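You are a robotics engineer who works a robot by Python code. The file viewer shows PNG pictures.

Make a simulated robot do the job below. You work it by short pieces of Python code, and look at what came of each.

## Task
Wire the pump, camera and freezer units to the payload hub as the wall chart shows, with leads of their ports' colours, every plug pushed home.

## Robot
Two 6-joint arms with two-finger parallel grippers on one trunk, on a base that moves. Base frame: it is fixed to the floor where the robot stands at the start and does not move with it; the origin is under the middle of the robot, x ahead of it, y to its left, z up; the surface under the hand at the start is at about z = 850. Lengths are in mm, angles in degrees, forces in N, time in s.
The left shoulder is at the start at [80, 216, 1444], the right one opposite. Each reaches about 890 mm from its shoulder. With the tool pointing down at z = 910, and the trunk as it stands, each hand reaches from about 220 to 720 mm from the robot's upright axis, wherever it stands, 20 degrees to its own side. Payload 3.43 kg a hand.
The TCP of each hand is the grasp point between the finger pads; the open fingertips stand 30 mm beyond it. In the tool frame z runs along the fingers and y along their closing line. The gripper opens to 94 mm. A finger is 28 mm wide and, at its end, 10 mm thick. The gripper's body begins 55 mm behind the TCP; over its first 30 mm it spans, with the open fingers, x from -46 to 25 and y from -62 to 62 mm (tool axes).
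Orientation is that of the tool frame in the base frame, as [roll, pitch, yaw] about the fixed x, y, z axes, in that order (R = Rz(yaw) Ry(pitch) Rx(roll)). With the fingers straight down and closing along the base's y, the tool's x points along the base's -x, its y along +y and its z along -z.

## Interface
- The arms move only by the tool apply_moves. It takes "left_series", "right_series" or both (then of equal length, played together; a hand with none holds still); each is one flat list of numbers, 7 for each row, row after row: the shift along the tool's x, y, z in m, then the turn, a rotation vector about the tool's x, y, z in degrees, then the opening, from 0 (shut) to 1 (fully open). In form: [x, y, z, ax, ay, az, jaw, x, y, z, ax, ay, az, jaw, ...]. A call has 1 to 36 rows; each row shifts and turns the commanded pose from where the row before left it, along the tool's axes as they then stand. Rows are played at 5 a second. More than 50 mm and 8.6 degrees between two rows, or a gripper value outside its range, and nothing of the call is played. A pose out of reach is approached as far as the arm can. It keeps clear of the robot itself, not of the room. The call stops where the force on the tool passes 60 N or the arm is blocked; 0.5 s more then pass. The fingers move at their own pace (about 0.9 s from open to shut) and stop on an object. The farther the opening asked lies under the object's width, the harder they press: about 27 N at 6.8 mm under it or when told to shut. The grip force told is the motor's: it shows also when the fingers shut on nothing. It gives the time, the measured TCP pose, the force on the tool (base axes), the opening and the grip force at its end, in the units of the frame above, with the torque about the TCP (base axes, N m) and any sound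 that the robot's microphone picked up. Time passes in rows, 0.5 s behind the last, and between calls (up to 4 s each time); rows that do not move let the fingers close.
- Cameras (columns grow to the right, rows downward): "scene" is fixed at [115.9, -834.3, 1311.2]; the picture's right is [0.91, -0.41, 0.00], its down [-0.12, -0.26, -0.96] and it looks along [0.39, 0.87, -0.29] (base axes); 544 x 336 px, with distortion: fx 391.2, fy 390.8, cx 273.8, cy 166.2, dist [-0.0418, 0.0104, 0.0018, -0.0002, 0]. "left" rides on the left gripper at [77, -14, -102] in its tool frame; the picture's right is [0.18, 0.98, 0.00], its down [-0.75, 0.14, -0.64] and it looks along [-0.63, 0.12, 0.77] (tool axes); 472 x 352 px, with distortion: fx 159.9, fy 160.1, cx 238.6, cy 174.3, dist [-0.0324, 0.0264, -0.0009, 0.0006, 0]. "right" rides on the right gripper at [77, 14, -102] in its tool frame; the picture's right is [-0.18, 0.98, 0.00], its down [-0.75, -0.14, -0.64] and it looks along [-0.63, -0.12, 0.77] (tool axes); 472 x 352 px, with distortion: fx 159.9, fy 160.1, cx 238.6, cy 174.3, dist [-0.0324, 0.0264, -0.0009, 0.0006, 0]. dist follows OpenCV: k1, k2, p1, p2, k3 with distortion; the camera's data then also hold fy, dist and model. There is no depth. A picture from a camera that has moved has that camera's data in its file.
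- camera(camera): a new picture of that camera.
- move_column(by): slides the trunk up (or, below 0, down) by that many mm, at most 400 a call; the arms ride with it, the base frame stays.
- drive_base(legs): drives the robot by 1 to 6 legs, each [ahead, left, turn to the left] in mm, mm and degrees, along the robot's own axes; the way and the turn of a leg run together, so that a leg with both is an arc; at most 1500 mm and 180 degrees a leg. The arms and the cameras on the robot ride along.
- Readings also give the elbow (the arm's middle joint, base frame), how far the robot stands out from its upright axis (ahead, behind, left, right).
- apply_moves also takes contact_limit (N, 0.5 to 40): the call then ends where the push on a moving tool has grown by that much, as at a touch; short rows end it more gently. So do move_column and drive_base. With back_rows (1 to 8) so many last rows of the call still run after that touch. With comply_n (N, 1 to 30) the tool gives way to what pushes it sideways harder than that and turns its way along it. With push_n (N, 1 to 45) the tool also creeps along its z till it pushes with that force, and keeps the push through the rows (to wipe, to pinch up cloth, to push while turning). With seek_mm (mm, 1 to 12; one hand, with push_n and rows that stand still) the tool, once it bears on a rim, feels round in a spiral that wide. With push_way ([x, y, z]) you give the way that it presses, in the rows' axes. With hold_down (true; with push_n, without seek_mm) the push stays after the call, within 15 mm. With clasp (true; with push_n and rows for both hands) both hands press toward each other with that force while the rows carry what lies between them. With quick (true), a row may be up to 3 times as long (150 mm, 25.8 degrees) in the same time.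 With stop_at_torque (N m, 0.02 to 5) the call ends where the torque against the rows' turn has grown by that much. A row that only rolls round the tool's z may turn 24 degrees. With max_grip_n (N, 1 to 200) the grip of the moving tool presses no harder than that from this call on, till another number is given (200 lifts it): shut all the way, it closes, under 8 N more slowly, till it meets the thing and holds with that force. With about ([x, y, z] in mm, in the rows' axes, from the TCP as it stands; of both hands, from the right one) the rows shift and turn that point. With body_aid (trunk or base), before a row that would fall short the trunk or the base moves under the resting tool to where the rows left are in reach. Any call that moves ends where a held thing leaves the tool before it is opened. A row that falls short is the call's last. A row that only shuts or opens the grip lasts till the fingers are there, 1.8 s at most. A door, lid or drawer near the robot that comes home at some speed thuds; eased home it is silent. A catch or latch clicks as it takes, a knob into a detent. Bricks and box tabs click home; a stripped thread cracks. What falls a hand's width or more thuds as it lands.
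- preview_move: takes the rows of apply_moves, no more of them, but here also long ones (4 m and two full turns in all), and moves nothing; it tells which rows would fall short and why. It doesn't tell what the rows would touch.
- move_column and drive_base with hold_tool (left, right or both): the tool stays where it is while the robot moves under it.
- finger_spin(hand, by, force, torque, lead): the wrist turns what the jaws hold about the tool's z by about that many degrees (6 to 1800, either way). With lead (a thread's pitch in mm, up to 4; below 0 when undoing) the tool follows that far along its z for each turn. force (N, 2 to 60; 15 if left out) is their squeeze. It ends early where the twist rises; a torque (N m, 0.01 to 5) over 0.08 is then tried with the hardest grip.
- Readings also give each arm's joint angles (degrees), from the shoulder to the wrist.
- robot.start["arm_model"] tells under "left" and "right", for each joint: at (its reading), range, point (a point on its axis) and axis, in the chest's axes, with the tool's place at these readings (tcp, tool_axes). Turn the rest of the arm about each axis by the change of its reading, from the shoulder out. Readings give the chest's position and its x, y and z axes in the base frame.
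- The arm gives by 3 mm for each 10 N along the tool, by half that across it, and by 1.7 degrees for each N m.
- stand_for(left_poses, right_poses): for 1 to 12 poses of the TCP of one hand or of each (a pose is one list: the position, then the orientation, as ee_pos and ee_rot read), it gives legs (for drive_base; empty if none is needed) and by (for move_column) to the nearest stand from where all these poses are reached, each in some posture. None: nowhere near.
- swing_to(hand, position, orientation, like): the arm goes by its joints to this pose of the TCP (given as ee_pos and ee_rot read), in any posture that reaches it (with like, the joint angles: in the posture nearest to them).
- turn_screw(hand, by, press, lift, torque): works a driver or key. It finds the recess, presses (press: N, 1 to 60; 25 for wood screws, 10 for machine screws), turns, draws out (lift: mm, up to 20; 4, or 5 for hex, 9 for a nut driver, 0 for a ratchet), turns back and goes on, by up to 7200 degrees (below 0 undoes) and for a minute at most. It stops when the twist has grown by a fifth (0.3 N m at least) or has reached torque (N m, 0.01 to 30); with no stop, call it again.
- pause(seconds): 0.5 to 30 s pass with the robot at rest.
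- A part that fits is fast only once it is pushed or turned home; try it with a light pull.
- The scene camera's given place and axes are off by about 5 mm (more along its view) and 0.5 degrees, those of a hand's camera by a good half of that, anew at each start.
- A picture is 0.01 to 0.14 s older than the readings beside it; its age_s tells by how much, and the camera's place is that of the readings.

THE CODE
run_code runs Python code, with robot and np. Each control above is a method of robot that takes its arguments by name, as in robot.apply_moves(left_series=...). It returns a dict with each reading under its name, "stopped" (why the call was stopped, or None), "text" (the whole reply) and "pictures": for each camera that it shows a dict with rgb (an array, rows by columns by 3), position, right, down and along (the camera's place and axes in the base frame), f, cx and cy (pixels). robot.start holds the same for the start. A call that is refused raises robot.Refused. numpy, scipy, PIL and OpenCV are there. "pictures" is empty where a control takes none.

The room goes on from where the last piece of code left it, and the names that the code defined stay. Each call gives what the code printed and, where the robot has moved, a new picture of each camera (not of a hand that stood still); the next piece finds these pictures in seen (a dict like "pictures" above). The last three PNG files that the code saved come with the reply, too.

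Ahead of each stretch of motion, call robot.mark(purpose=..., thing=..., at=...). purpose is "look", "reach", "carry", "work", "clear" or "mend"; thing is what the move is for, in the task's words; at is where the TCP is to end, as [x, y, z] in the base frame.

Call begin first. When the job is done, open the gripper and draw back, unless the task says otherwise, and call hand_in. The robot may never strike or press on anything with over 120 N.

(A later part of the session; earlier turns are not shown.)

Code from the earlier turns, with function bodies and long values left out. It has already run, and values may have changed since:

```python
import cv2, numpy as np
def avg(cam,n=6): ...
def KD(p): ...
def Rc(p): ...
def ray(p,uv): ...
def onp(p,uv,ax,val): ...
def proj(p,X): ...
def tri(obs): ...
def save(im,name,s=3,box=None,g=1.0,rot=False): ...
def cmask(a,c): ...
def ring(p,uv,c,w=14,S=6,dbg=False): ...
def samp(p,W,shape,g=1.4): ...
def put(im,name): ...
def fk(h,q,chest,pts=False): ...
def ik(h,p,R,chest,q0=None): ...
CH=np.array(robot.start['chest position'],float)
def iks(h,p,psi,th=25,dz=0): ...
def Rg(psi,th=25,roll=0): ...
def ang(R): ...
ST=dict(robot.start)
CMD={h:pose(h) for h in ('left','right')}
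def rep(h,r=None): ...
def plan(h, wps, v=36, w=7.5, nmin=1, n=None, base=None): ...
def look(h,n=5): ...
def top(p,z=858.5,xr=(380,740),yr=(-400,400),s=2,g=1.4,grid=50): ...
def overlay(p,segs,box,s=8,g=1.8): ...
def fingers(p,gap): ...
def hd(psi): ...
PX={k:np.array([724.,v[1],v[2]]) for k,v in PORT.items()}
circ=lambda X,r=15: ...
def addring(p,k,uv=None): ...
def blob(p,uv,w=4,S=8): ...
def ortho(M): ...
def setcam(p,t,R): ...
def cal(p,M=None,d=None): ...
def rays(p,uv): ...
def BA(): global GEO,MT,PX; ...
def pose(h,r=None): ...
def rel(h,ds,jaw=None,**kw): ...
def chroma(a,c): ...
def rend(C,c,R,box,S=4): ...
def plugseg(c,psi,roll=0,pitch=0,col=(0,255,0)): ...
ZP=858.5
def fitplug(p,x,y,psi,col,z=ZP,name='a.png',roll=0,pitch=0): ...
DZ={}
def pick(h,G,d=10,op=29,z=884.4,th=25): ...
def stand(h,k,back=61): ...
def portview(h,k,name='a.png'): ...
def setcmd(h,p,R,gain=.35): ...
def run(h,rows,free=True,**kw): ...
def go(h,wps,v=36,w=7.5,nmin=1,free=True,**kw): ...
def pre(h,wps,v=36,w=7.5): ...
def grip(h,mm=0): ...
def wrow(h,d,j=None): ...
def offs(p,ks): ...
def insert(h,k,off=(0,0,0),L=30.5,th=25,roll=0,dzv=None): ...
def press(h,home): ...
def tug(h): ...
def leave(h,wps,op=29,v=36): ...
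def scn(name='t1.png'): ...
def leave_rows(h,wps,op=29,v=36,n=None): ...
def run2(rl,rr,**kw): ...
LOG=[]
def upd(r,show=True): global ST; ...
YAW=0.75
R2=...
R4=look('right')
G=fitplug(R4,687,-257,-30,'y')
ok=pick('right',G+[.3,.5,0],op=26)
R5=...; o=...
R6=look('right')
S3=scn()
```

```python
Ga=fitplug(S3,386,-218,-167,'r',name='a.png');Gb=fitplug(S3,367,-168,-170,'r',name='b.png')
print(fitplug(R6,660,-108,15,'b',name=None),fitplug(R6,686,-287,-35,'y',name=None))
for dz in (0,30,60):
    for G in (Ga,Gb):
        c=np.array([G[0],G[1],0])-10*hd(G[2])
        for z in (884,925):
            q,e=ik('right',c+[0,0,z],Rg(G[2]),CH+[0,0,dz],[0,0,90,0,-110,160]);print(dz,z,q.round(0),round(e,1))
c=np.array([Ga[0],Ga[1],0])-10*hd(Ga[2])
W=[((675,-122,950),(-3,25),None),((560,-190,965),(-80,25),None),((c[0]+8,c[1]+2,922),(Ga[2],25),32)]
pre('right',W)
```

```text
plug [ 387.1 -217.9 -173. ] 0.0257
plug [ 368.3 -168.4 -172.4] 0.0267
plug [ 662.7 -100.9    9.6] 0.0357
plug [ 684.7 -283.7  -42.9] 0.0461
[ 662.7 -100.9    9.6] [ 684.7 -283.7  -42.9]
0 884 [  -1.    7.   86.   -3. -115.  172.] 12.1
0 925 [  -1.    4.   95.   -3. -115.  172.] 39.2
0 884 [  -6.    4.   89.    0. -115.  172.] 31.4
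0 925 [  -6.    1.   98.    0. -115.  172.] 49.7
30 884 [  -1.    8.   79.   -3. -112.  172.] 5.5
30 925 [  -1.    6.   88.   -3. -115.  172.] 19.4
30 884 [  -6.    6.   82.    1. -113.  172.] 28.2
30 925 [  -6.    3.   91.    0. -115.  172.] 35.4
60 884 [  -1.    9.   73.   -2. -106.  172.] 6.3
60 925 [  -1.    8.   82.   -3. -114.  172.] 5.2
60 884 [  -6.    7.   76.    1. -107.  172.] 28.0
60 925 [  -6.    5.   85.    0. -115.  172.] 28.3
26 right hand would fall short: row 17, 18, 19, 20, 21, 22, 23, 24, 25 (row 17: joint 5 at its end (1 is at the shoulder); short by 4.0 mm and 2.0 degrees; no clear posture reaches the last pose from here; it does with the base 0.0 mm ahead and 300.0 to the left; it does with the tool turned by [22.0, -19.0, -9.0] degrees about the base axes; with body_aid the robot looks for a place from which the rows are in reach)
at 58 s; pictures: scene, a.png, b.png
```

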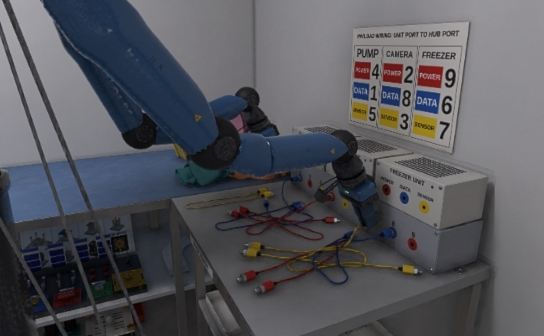

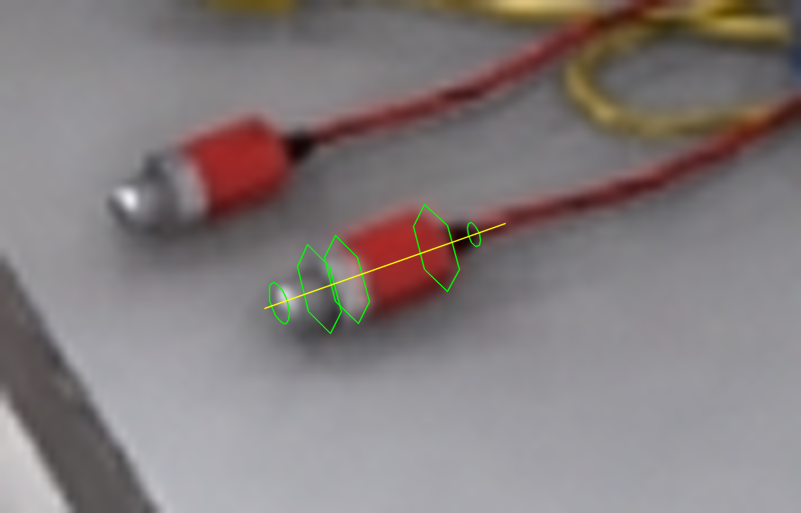

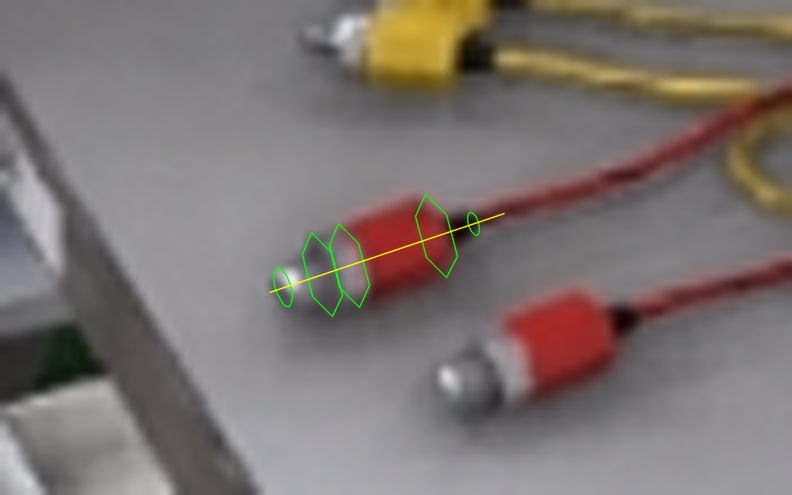

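```python
def release(h,op=29):
    p,R=CMD[h];return run(h,np.array([wrow(h,(pose(h)[0][0]-p[0],0,0)),wrow(h,(0,0,0),op)]))
def column(by,**kw):
    z0=ST['chest position'][2];r=upd(robot.move_column(by=by,**kw))
    for h in CMD:
        held=kw.get('hold_tool') in (h,'both')
        setcmd(h,CMD[h][0]+[0,0,0 if held else by],CMD[h][1],.5);print(h,pose(h)[0],CMD[h][0])
    print(r['chest position'],r['stopped']);return r
robot.mark(purpose='reach',thing='red lead for hub port 9, first plug',at=[397,-216,884])
release('right',30);column(58)
W=[((560,-185,972),(-75,25),32),((402,-215,920),(-165,25),34)]
pre('right',W)
```

```text
r t 58.8 n 2 p [ 695.9 -121.4  918.6] [ 0.8 25.3  0.1] err [-1.1 -0.7  1.8] F [-0.2, -0.6, 0.3] gap 30.4  
left [ 614.8  255.7 1038.4] [ 615.3  255.4 1038.4]
right [ 695.1 -120.1  974.5] [ 695.9 -120.5  974.9]
[-0.6, 0.2, 1499.1] None
24 every row is in reach
at 60 s; pictures: scene, right, left
```

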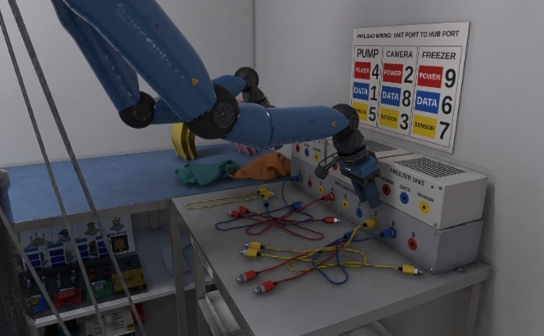

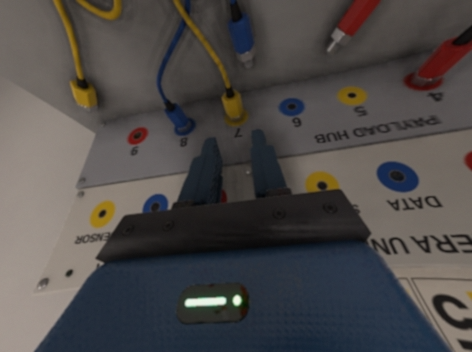

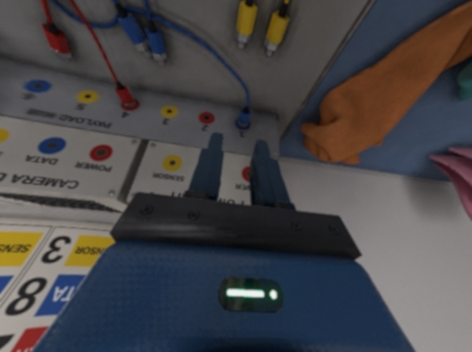

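```python
def clear(h,wps,v=36):
    rows,Q=plan(h,wps,v,base=CMD[h]);sy=14 if h=='right' else -14;m=[1e9,1e9]
    B=[(x,y,z) for x in(-46,25) for y in(-54,54) for z in(-55,-90,-125)]+[(77+a,sy+b,-102+c) for a in(-22,22) for b in(-22,22) for c in(-22,22)]
    for q0,q1 in zip(Q,Q[1:]):
        for t in (.5,1):
            q=q0+(q1-q0)*t;P=np.array(B)@Rg(*q[3:6]).T+q[:3]
            d=np.hypot(np.maximum(726.9-.0134*P[:,1]-P[:,0],0),np.maximum(P[:,2]-1045,0));m=[min(m[0],d.min()),min(m[1],P[:,2].min()-850)]
    print('clear face',round(m[0]),'table',round(m[1]),'rows',len(rows));return m[0]>5
if clear('right',W): r=go('right',W)
R7=look('right');save(R7,'r.png',3,g=1.5,rot=True);print(ST['right_joint angles'])
G=fitplug(R7,387,-218,-173,'r');G2=fitplug(R7,368,-168,-172,'r',name=None)
```

```text
clear face 16 table 101 rows 24
r t 65.2 n 24 p [ 401.2 -215.4  921.7] [-165.   25.   -0.] err [-0.8 -0.4  1.7] F [-0.1, -0.7, -0.1] gap 33.1  
[-3.3, 8.3, 0.0, 81.5, -5.4, -114.3, 167.2]
plug [ 389.5 -215.6 -169.9] 0.0395
plug [ 370.7 -165.9 -169.9] 0.0371
at 65 s; pictures: scene, right, r.png, a.png
```

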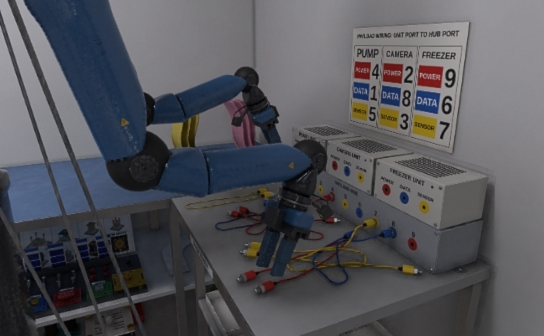

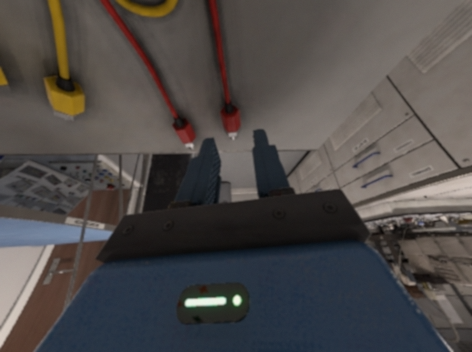

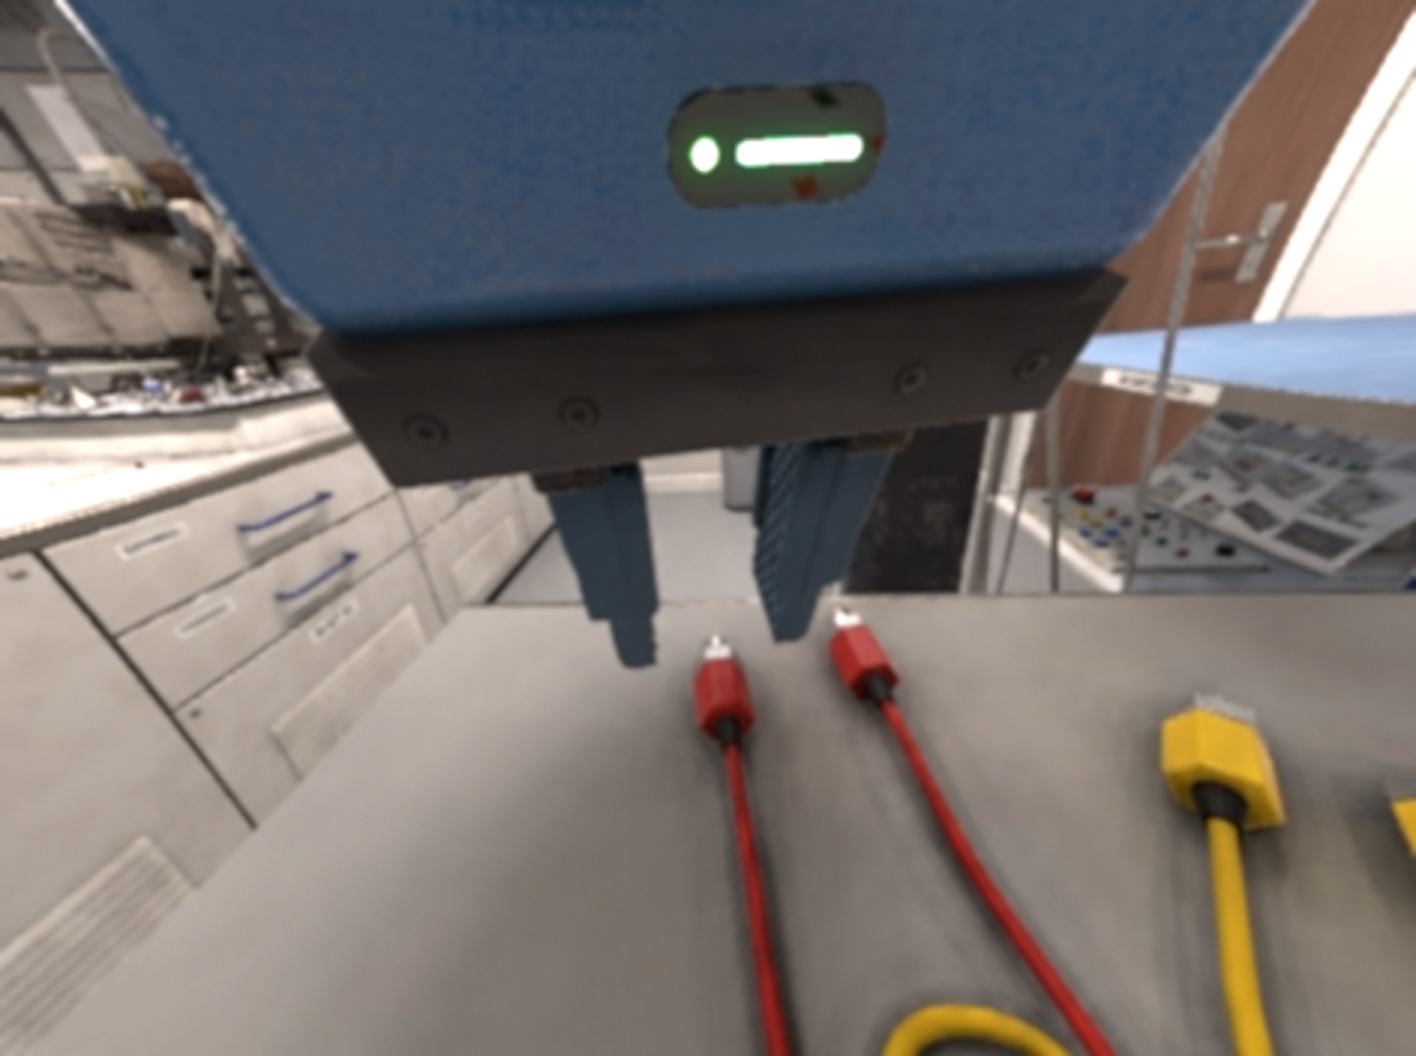

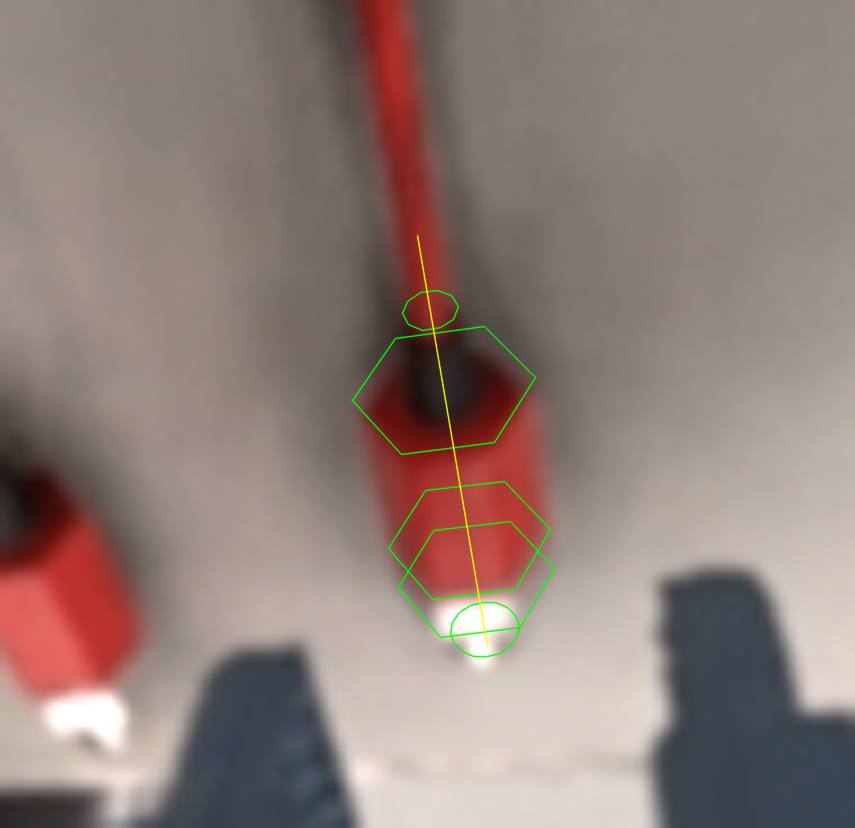

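```python
ok=pick('right',(G[0],G[1],-168),d=10.5,op=32)
if ok:
    robot.mark(purpose='carry',thing='red lead, plug for hub port 9',at=list(stand('right',9,31)))
    W=[((408,-225,908),(-156,25),None),((465,-272,922),(-105,25),None),((560,-285,924),(-48,25),None),((632,-258,921),(-10,25),None),(stand('right',9,63),(YAW,25),None)]
    pre('right',W);clear('right',W)
```

```text
r t 66.6 n 4 p [ 400.6 -212.9  885. ] [-168.    24.9    0.1] err [0.7 0.4 0.6] F [-0.3, 0.5, 0.3] gap 32.5  
r t 67.4 n 1 p [ 400.4 -213.   884.6] [-168.    25.     0.1] err [ 0.3  0.2 -0. ] F [0.0, -0.7, -1.3] gap 18.0  
  dz 26.3
24 every row is in reach
clear face 45 table 70 rows 24
at 67 s; pictures: scene, right
```

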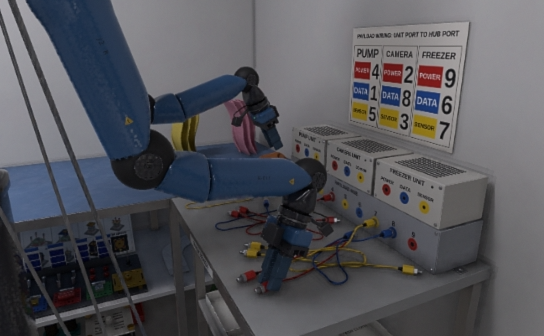

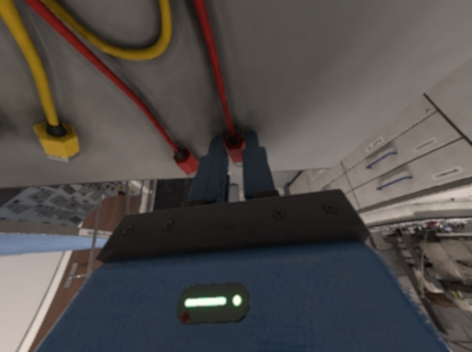

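```python
r=go('right',W)
R8=portview('right',9);o=offs(R8,['FP']);print(o);S4=scn()
```

```text
r t 72.7 n 24 p [ 668.1 -251.2  919.1] [ 0.6 25.1 -0.1] err [ 0.9 -0.5  1.6] F [0.9, 0.4, 0.3] gap 18.0  
  ring FP [8.49, -3.08] 6.6
[ 0.   8.5 -3.1]
at 73 s; pictures: scene, right, a.png, t1.png
```

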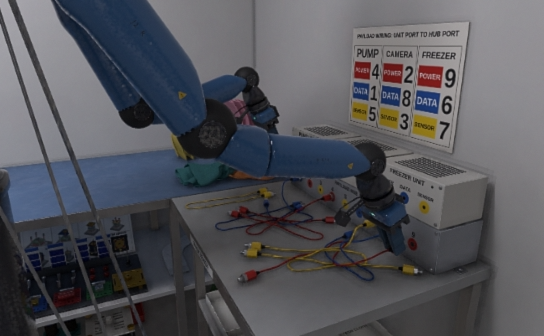

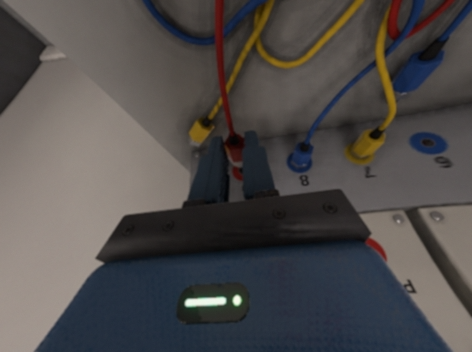

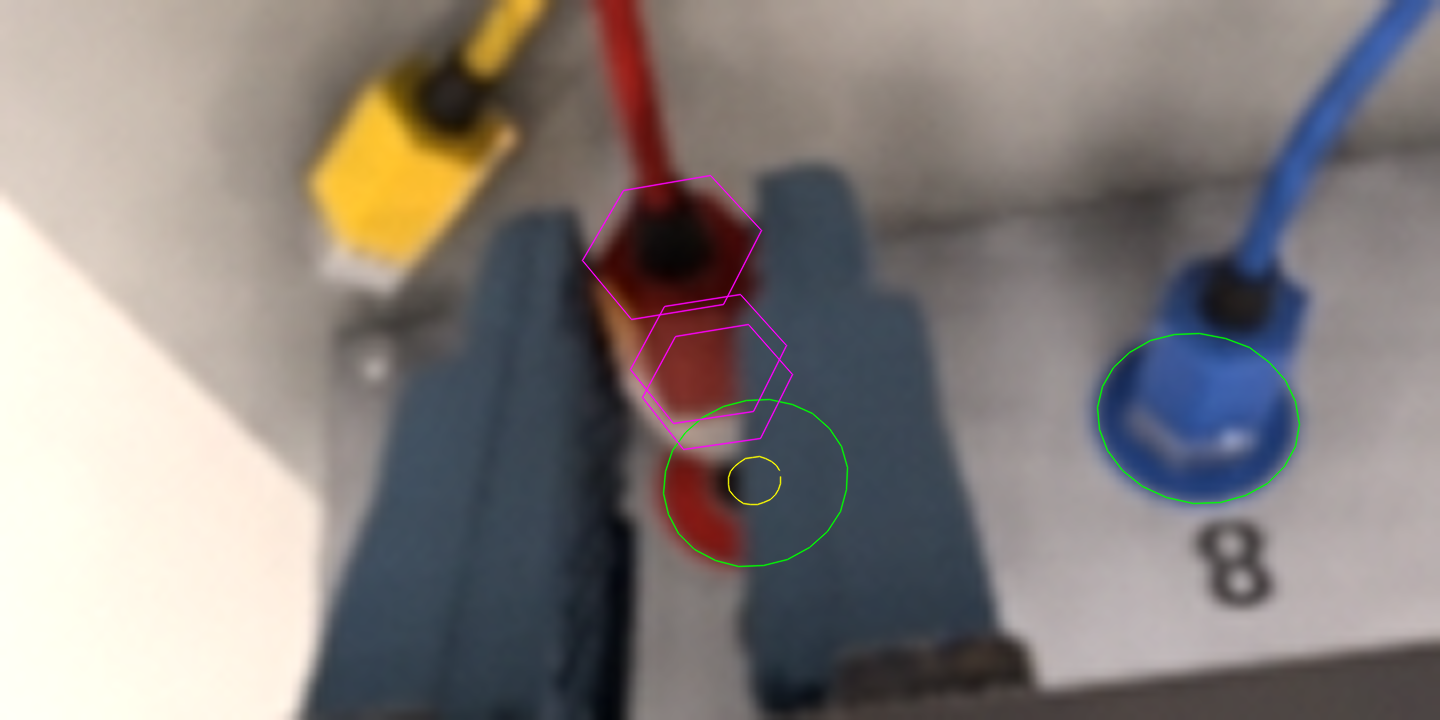

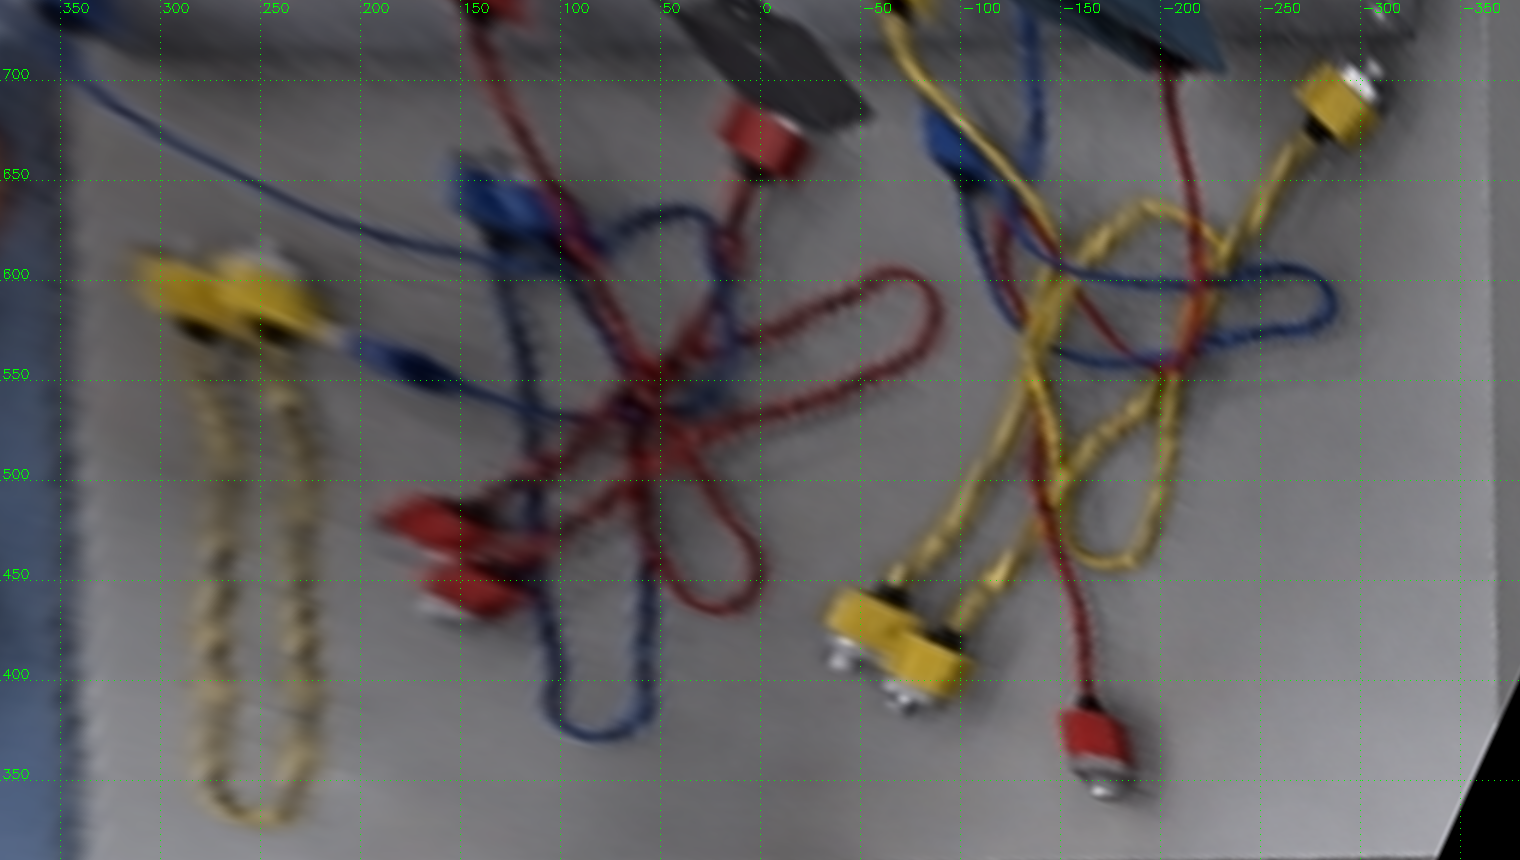

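```python
print(insert('right',9,np.array([0,-.7,-.2]),L=31.5))
R9=look('right');save(R9,'r.png',3,g=1.5,rot=True)
G=fitplug(R9,685,-284,-42,'y');print(fitplug(R8,685,-284,-42,'y',name=None))
```

```text
r t 73.6 n 3 p [ 685.  -251.8  917.4] [ 0.4 25.1 -0.1] err [ 0.2 -0.7  0.1] F [-1.0, -0.3, 0.3] gap 18.0  
r t 75.2 n 6 p [ 688.4 -251.   918.1] [ 1.1 24.5 -0. ] err [-5.8 -0.1  0.8] F [-1.3, 1.0, -0.3] gap 18.0  stopped in row 5 (right hand): the force on the tool changed by as much as was asked; the 
RIM? [-10.3  -0.1   0.8]
False
plug [ 687.1 -287.3  -44.9] 0.0404
plug [ 685.5 -287.3  -45.2] 0.0505
[ 685.5 -287.3  -45.2]
at 75 s; pictures: scene, right, r.png, a.png
```

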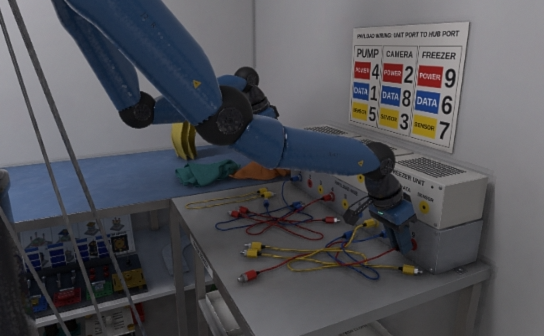

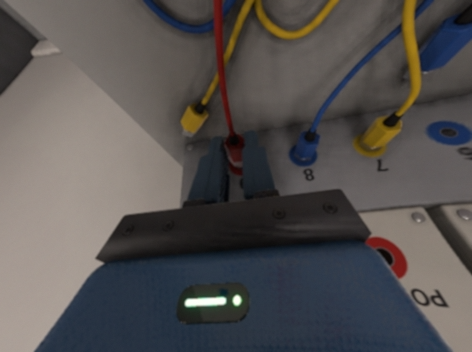

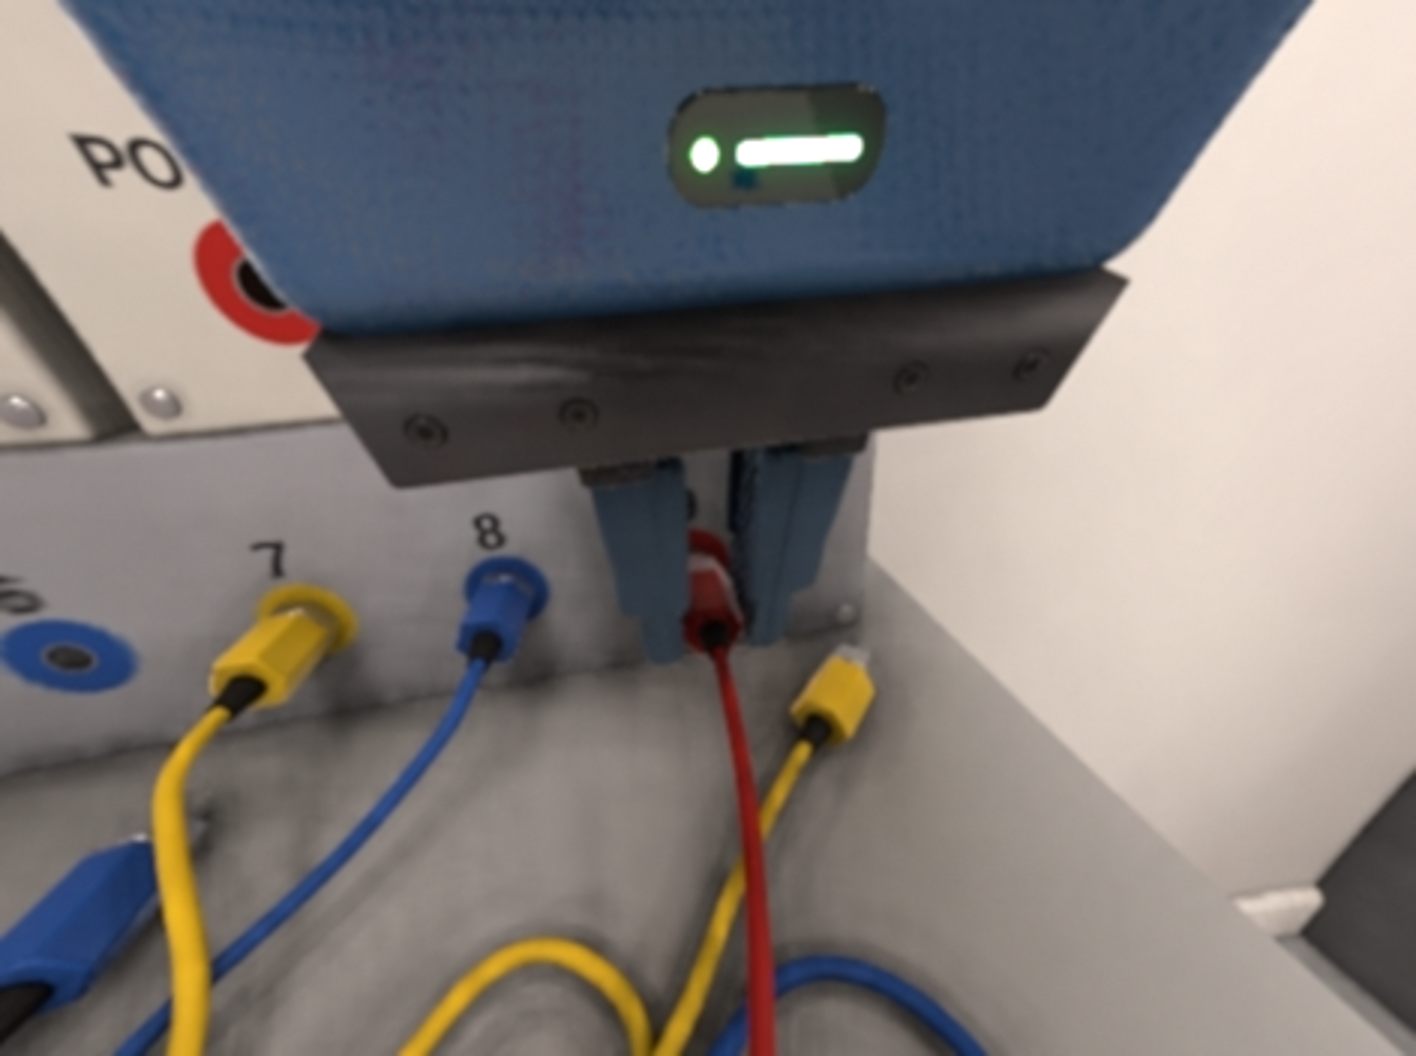

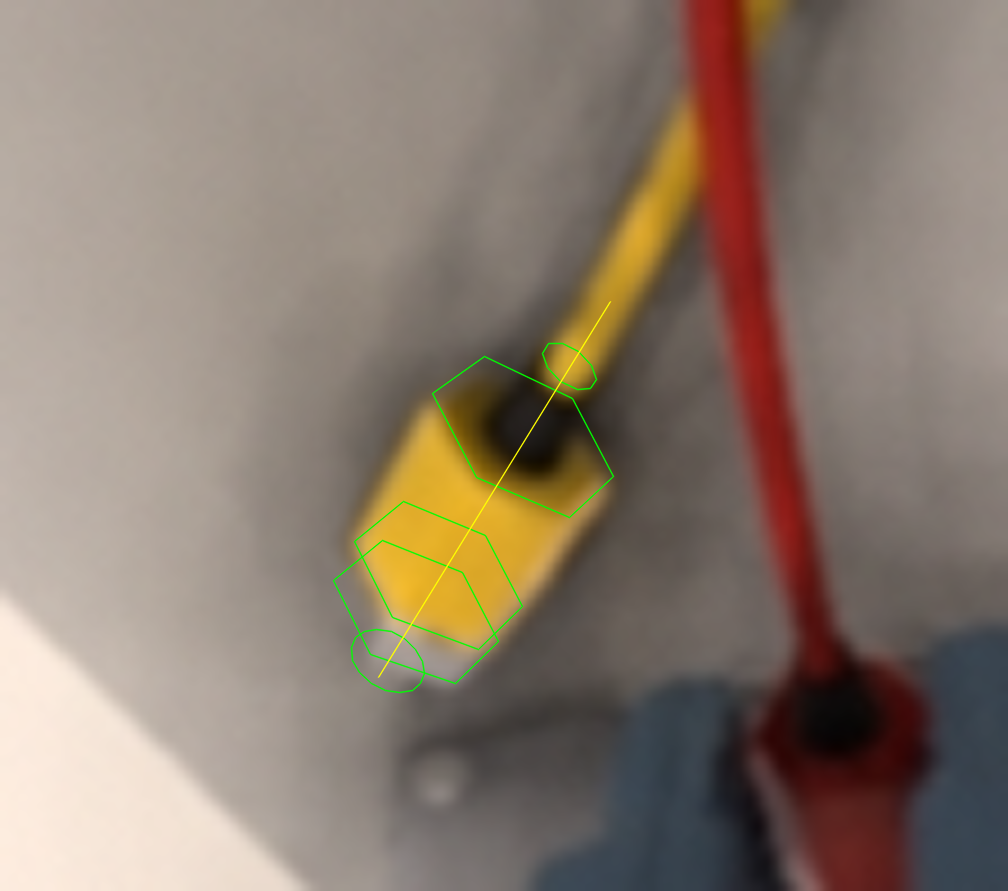

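```python
def zoomheld(p,k,h,dz,d=12.3,box=(212,128,258,184),s=14):
    C=cal(p);t,R=p['tool'];a=ang(R);c=t+d*hd(a[0])-[0,0,dz]
    S=[(np.r_[circ(PX[k],14),circ(PX[k],14)[:1]],(0,255,0)),(circ(PX[k],4),(255,255,0))]
    return overlay(C,S+plugseg(c,a[0],col=(255,0,255))[:4],box,s,2.6)
put(np.vstack([np.hstack([zoomheld(R8,9,'right',26.3),zoomheld(R9,9,'right',26.3)]),np.hstack([zoomheld(R5,7,'right',25.4),zoomheld(R2,8,'right',25.7)])]),'a.png')
print(offs(R9,[6]))
print([ (s['right_force'],s['right_moment']) for s in LOG[-2:]])
```

```text
ring 6 [1.67, 1.69] 14.7
[0.  1.7 1.7]
[([-1.0, -0.3, 0.3], [-0.01, -0.04, -0.04]), ([-1.3, 1.0, -0.3], [0.0, 0.05, 0.08])]
at 75 s; pictures: a.png
```

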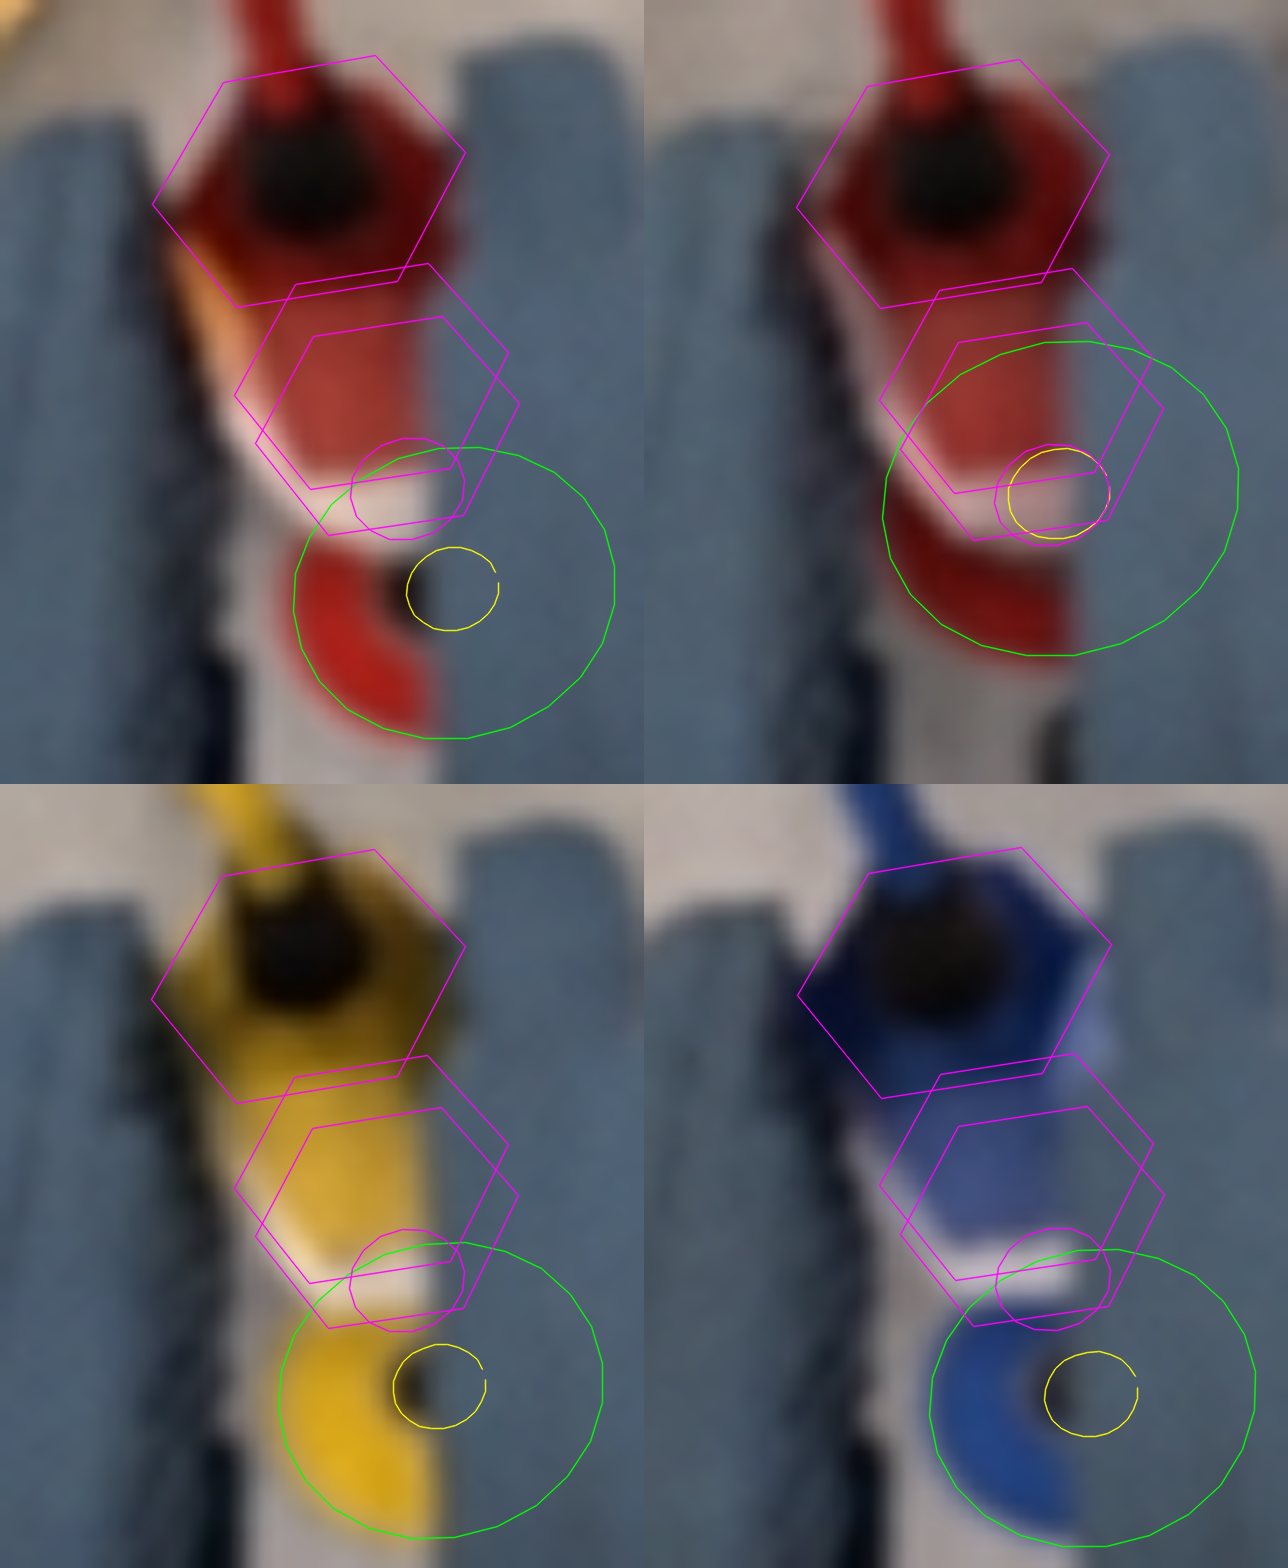

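```python
home=PX[9]+[0,-.7,-.2]-31*hd(YAW)+[0,0,DZ['right']]
r=go('right',[(home+7*hd(YAW),(YAW,25),None)],v=2.2,contact_limit=20,free=False);print(pose('right')[0]-home)
if any('snap' in s for s in r['heard']): print(tug('right'))
R10=look('right');put(np.hstack([zoomheld(R9,9,'right',26.3),zoomheld(R10,9,'right',26.3)]),'a.png')
```

```text
r t 77.5 n 10 p [ 698.3 -250.3  917.8] [ 0.7 24.1  0.3] err [-7.9  0.5  0.5] F [-16.3, 0.9, 4.5] gap 17.9 ['heard: snap'] 
[-0.9  0.6  0.5]
r t 78.6 n 4 p [ 698.2 -249.3  917.3] [ 0.9 25.7  0.1] err [4.3 1.7 0. ] F [5.8, 1.0, -0.5] gap 17.9  
  pull 5.8 moved -0.2
True
at 79 s; pictures: scene, right, a.png
```

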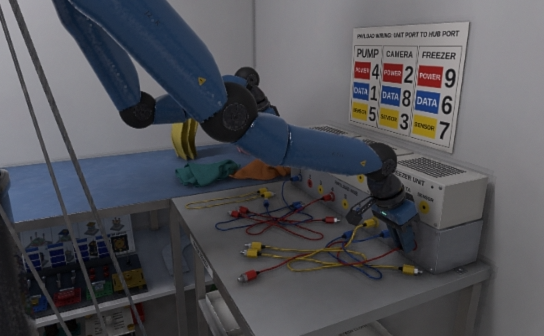

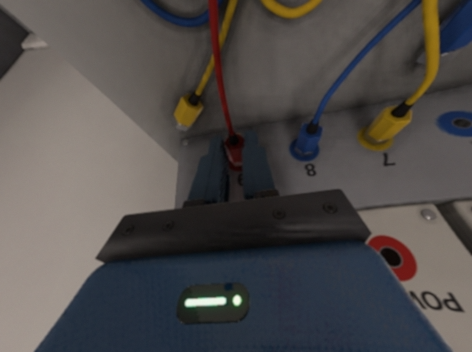

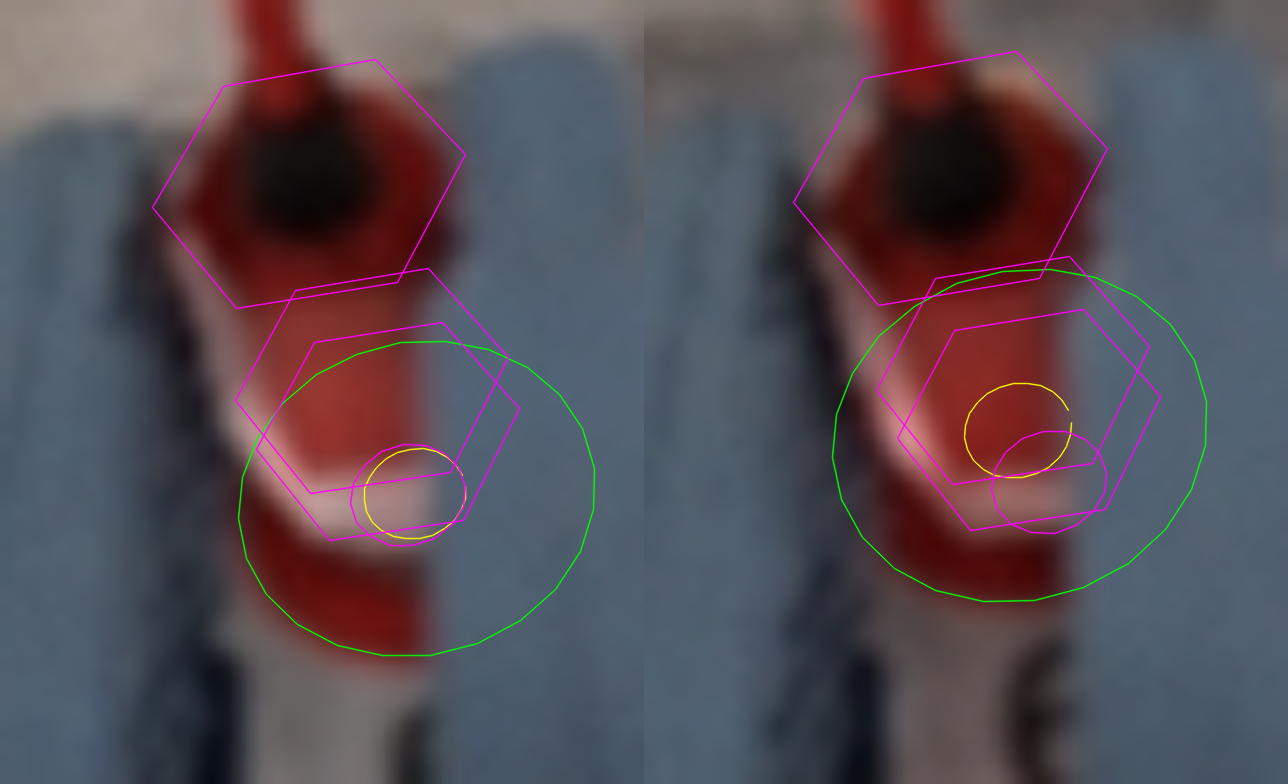

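```python
def insert(h,k,off=(0,0,0),L=30.5,th=25,roll=0,dzv=None):
    A=(YAW,th,roll);up=np.array([0,0,DZ[h]]) if dzv is None else dzv
    home=PX[k]+off-L*hd(YAW)+up
    robot.mark(purpose='work',thing=f'plug into port {NAME(k)}',at=[float(x) for x in home])
    go(h,[(home-16*hd(YAW),A,None)],v=12)
    r=go(h,[(home+7.5*hd(YAW),A,None)],v=2.6,contact_limit=21,free=False)
    print('  depth vs home',pose(h)[0]-home)
    if not any('snap' in s for s in r['heard']): print('NO SNAP');return False
    return tug(h)
def NAME(k): return f'{k} of the hub' if isinstance(k,int) else {'P':'pump','C':'camera','F':'freezer'}[k[0]]+' '+{'P':'power','D':'data','S':'sensor'}[k[1]]
robot.mark(purpose='reach',thing='yellow lead of hub port 7, second plug',at=[678,-281,884])
W=[((686,-253,942),(-3,26),None),((672,-279,940),(-38,28),25)]
clear('right',W)
r=leave('right',W)
R11=look('right');save(R11,'r.png',3,g=1.5,rot=True)
G=fitplug(R11,686,-287,-45,'y')
C=cal(R11);put(overlay(C,plugseg(PX[9]-18.5*hd(YAW),YAW)+plugseg(np.r_[G[:2],ZP],G[2]),(200,80,320,180),9),'b.png')
```

```text
clear face 13 table 108 rows 7
r t 81.4 n 9 p [ 672.  -278.3  940.5] [-38.4  28.4   0.5] err [0.  0.7 0.5] F [-0.3, -0.6, -0.8] gap 29.1  
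plug [ 687.8 -287.4  -45.8] 0.0578
at 81 s; pictures: scene, right, r.png, a.png, b.png
```

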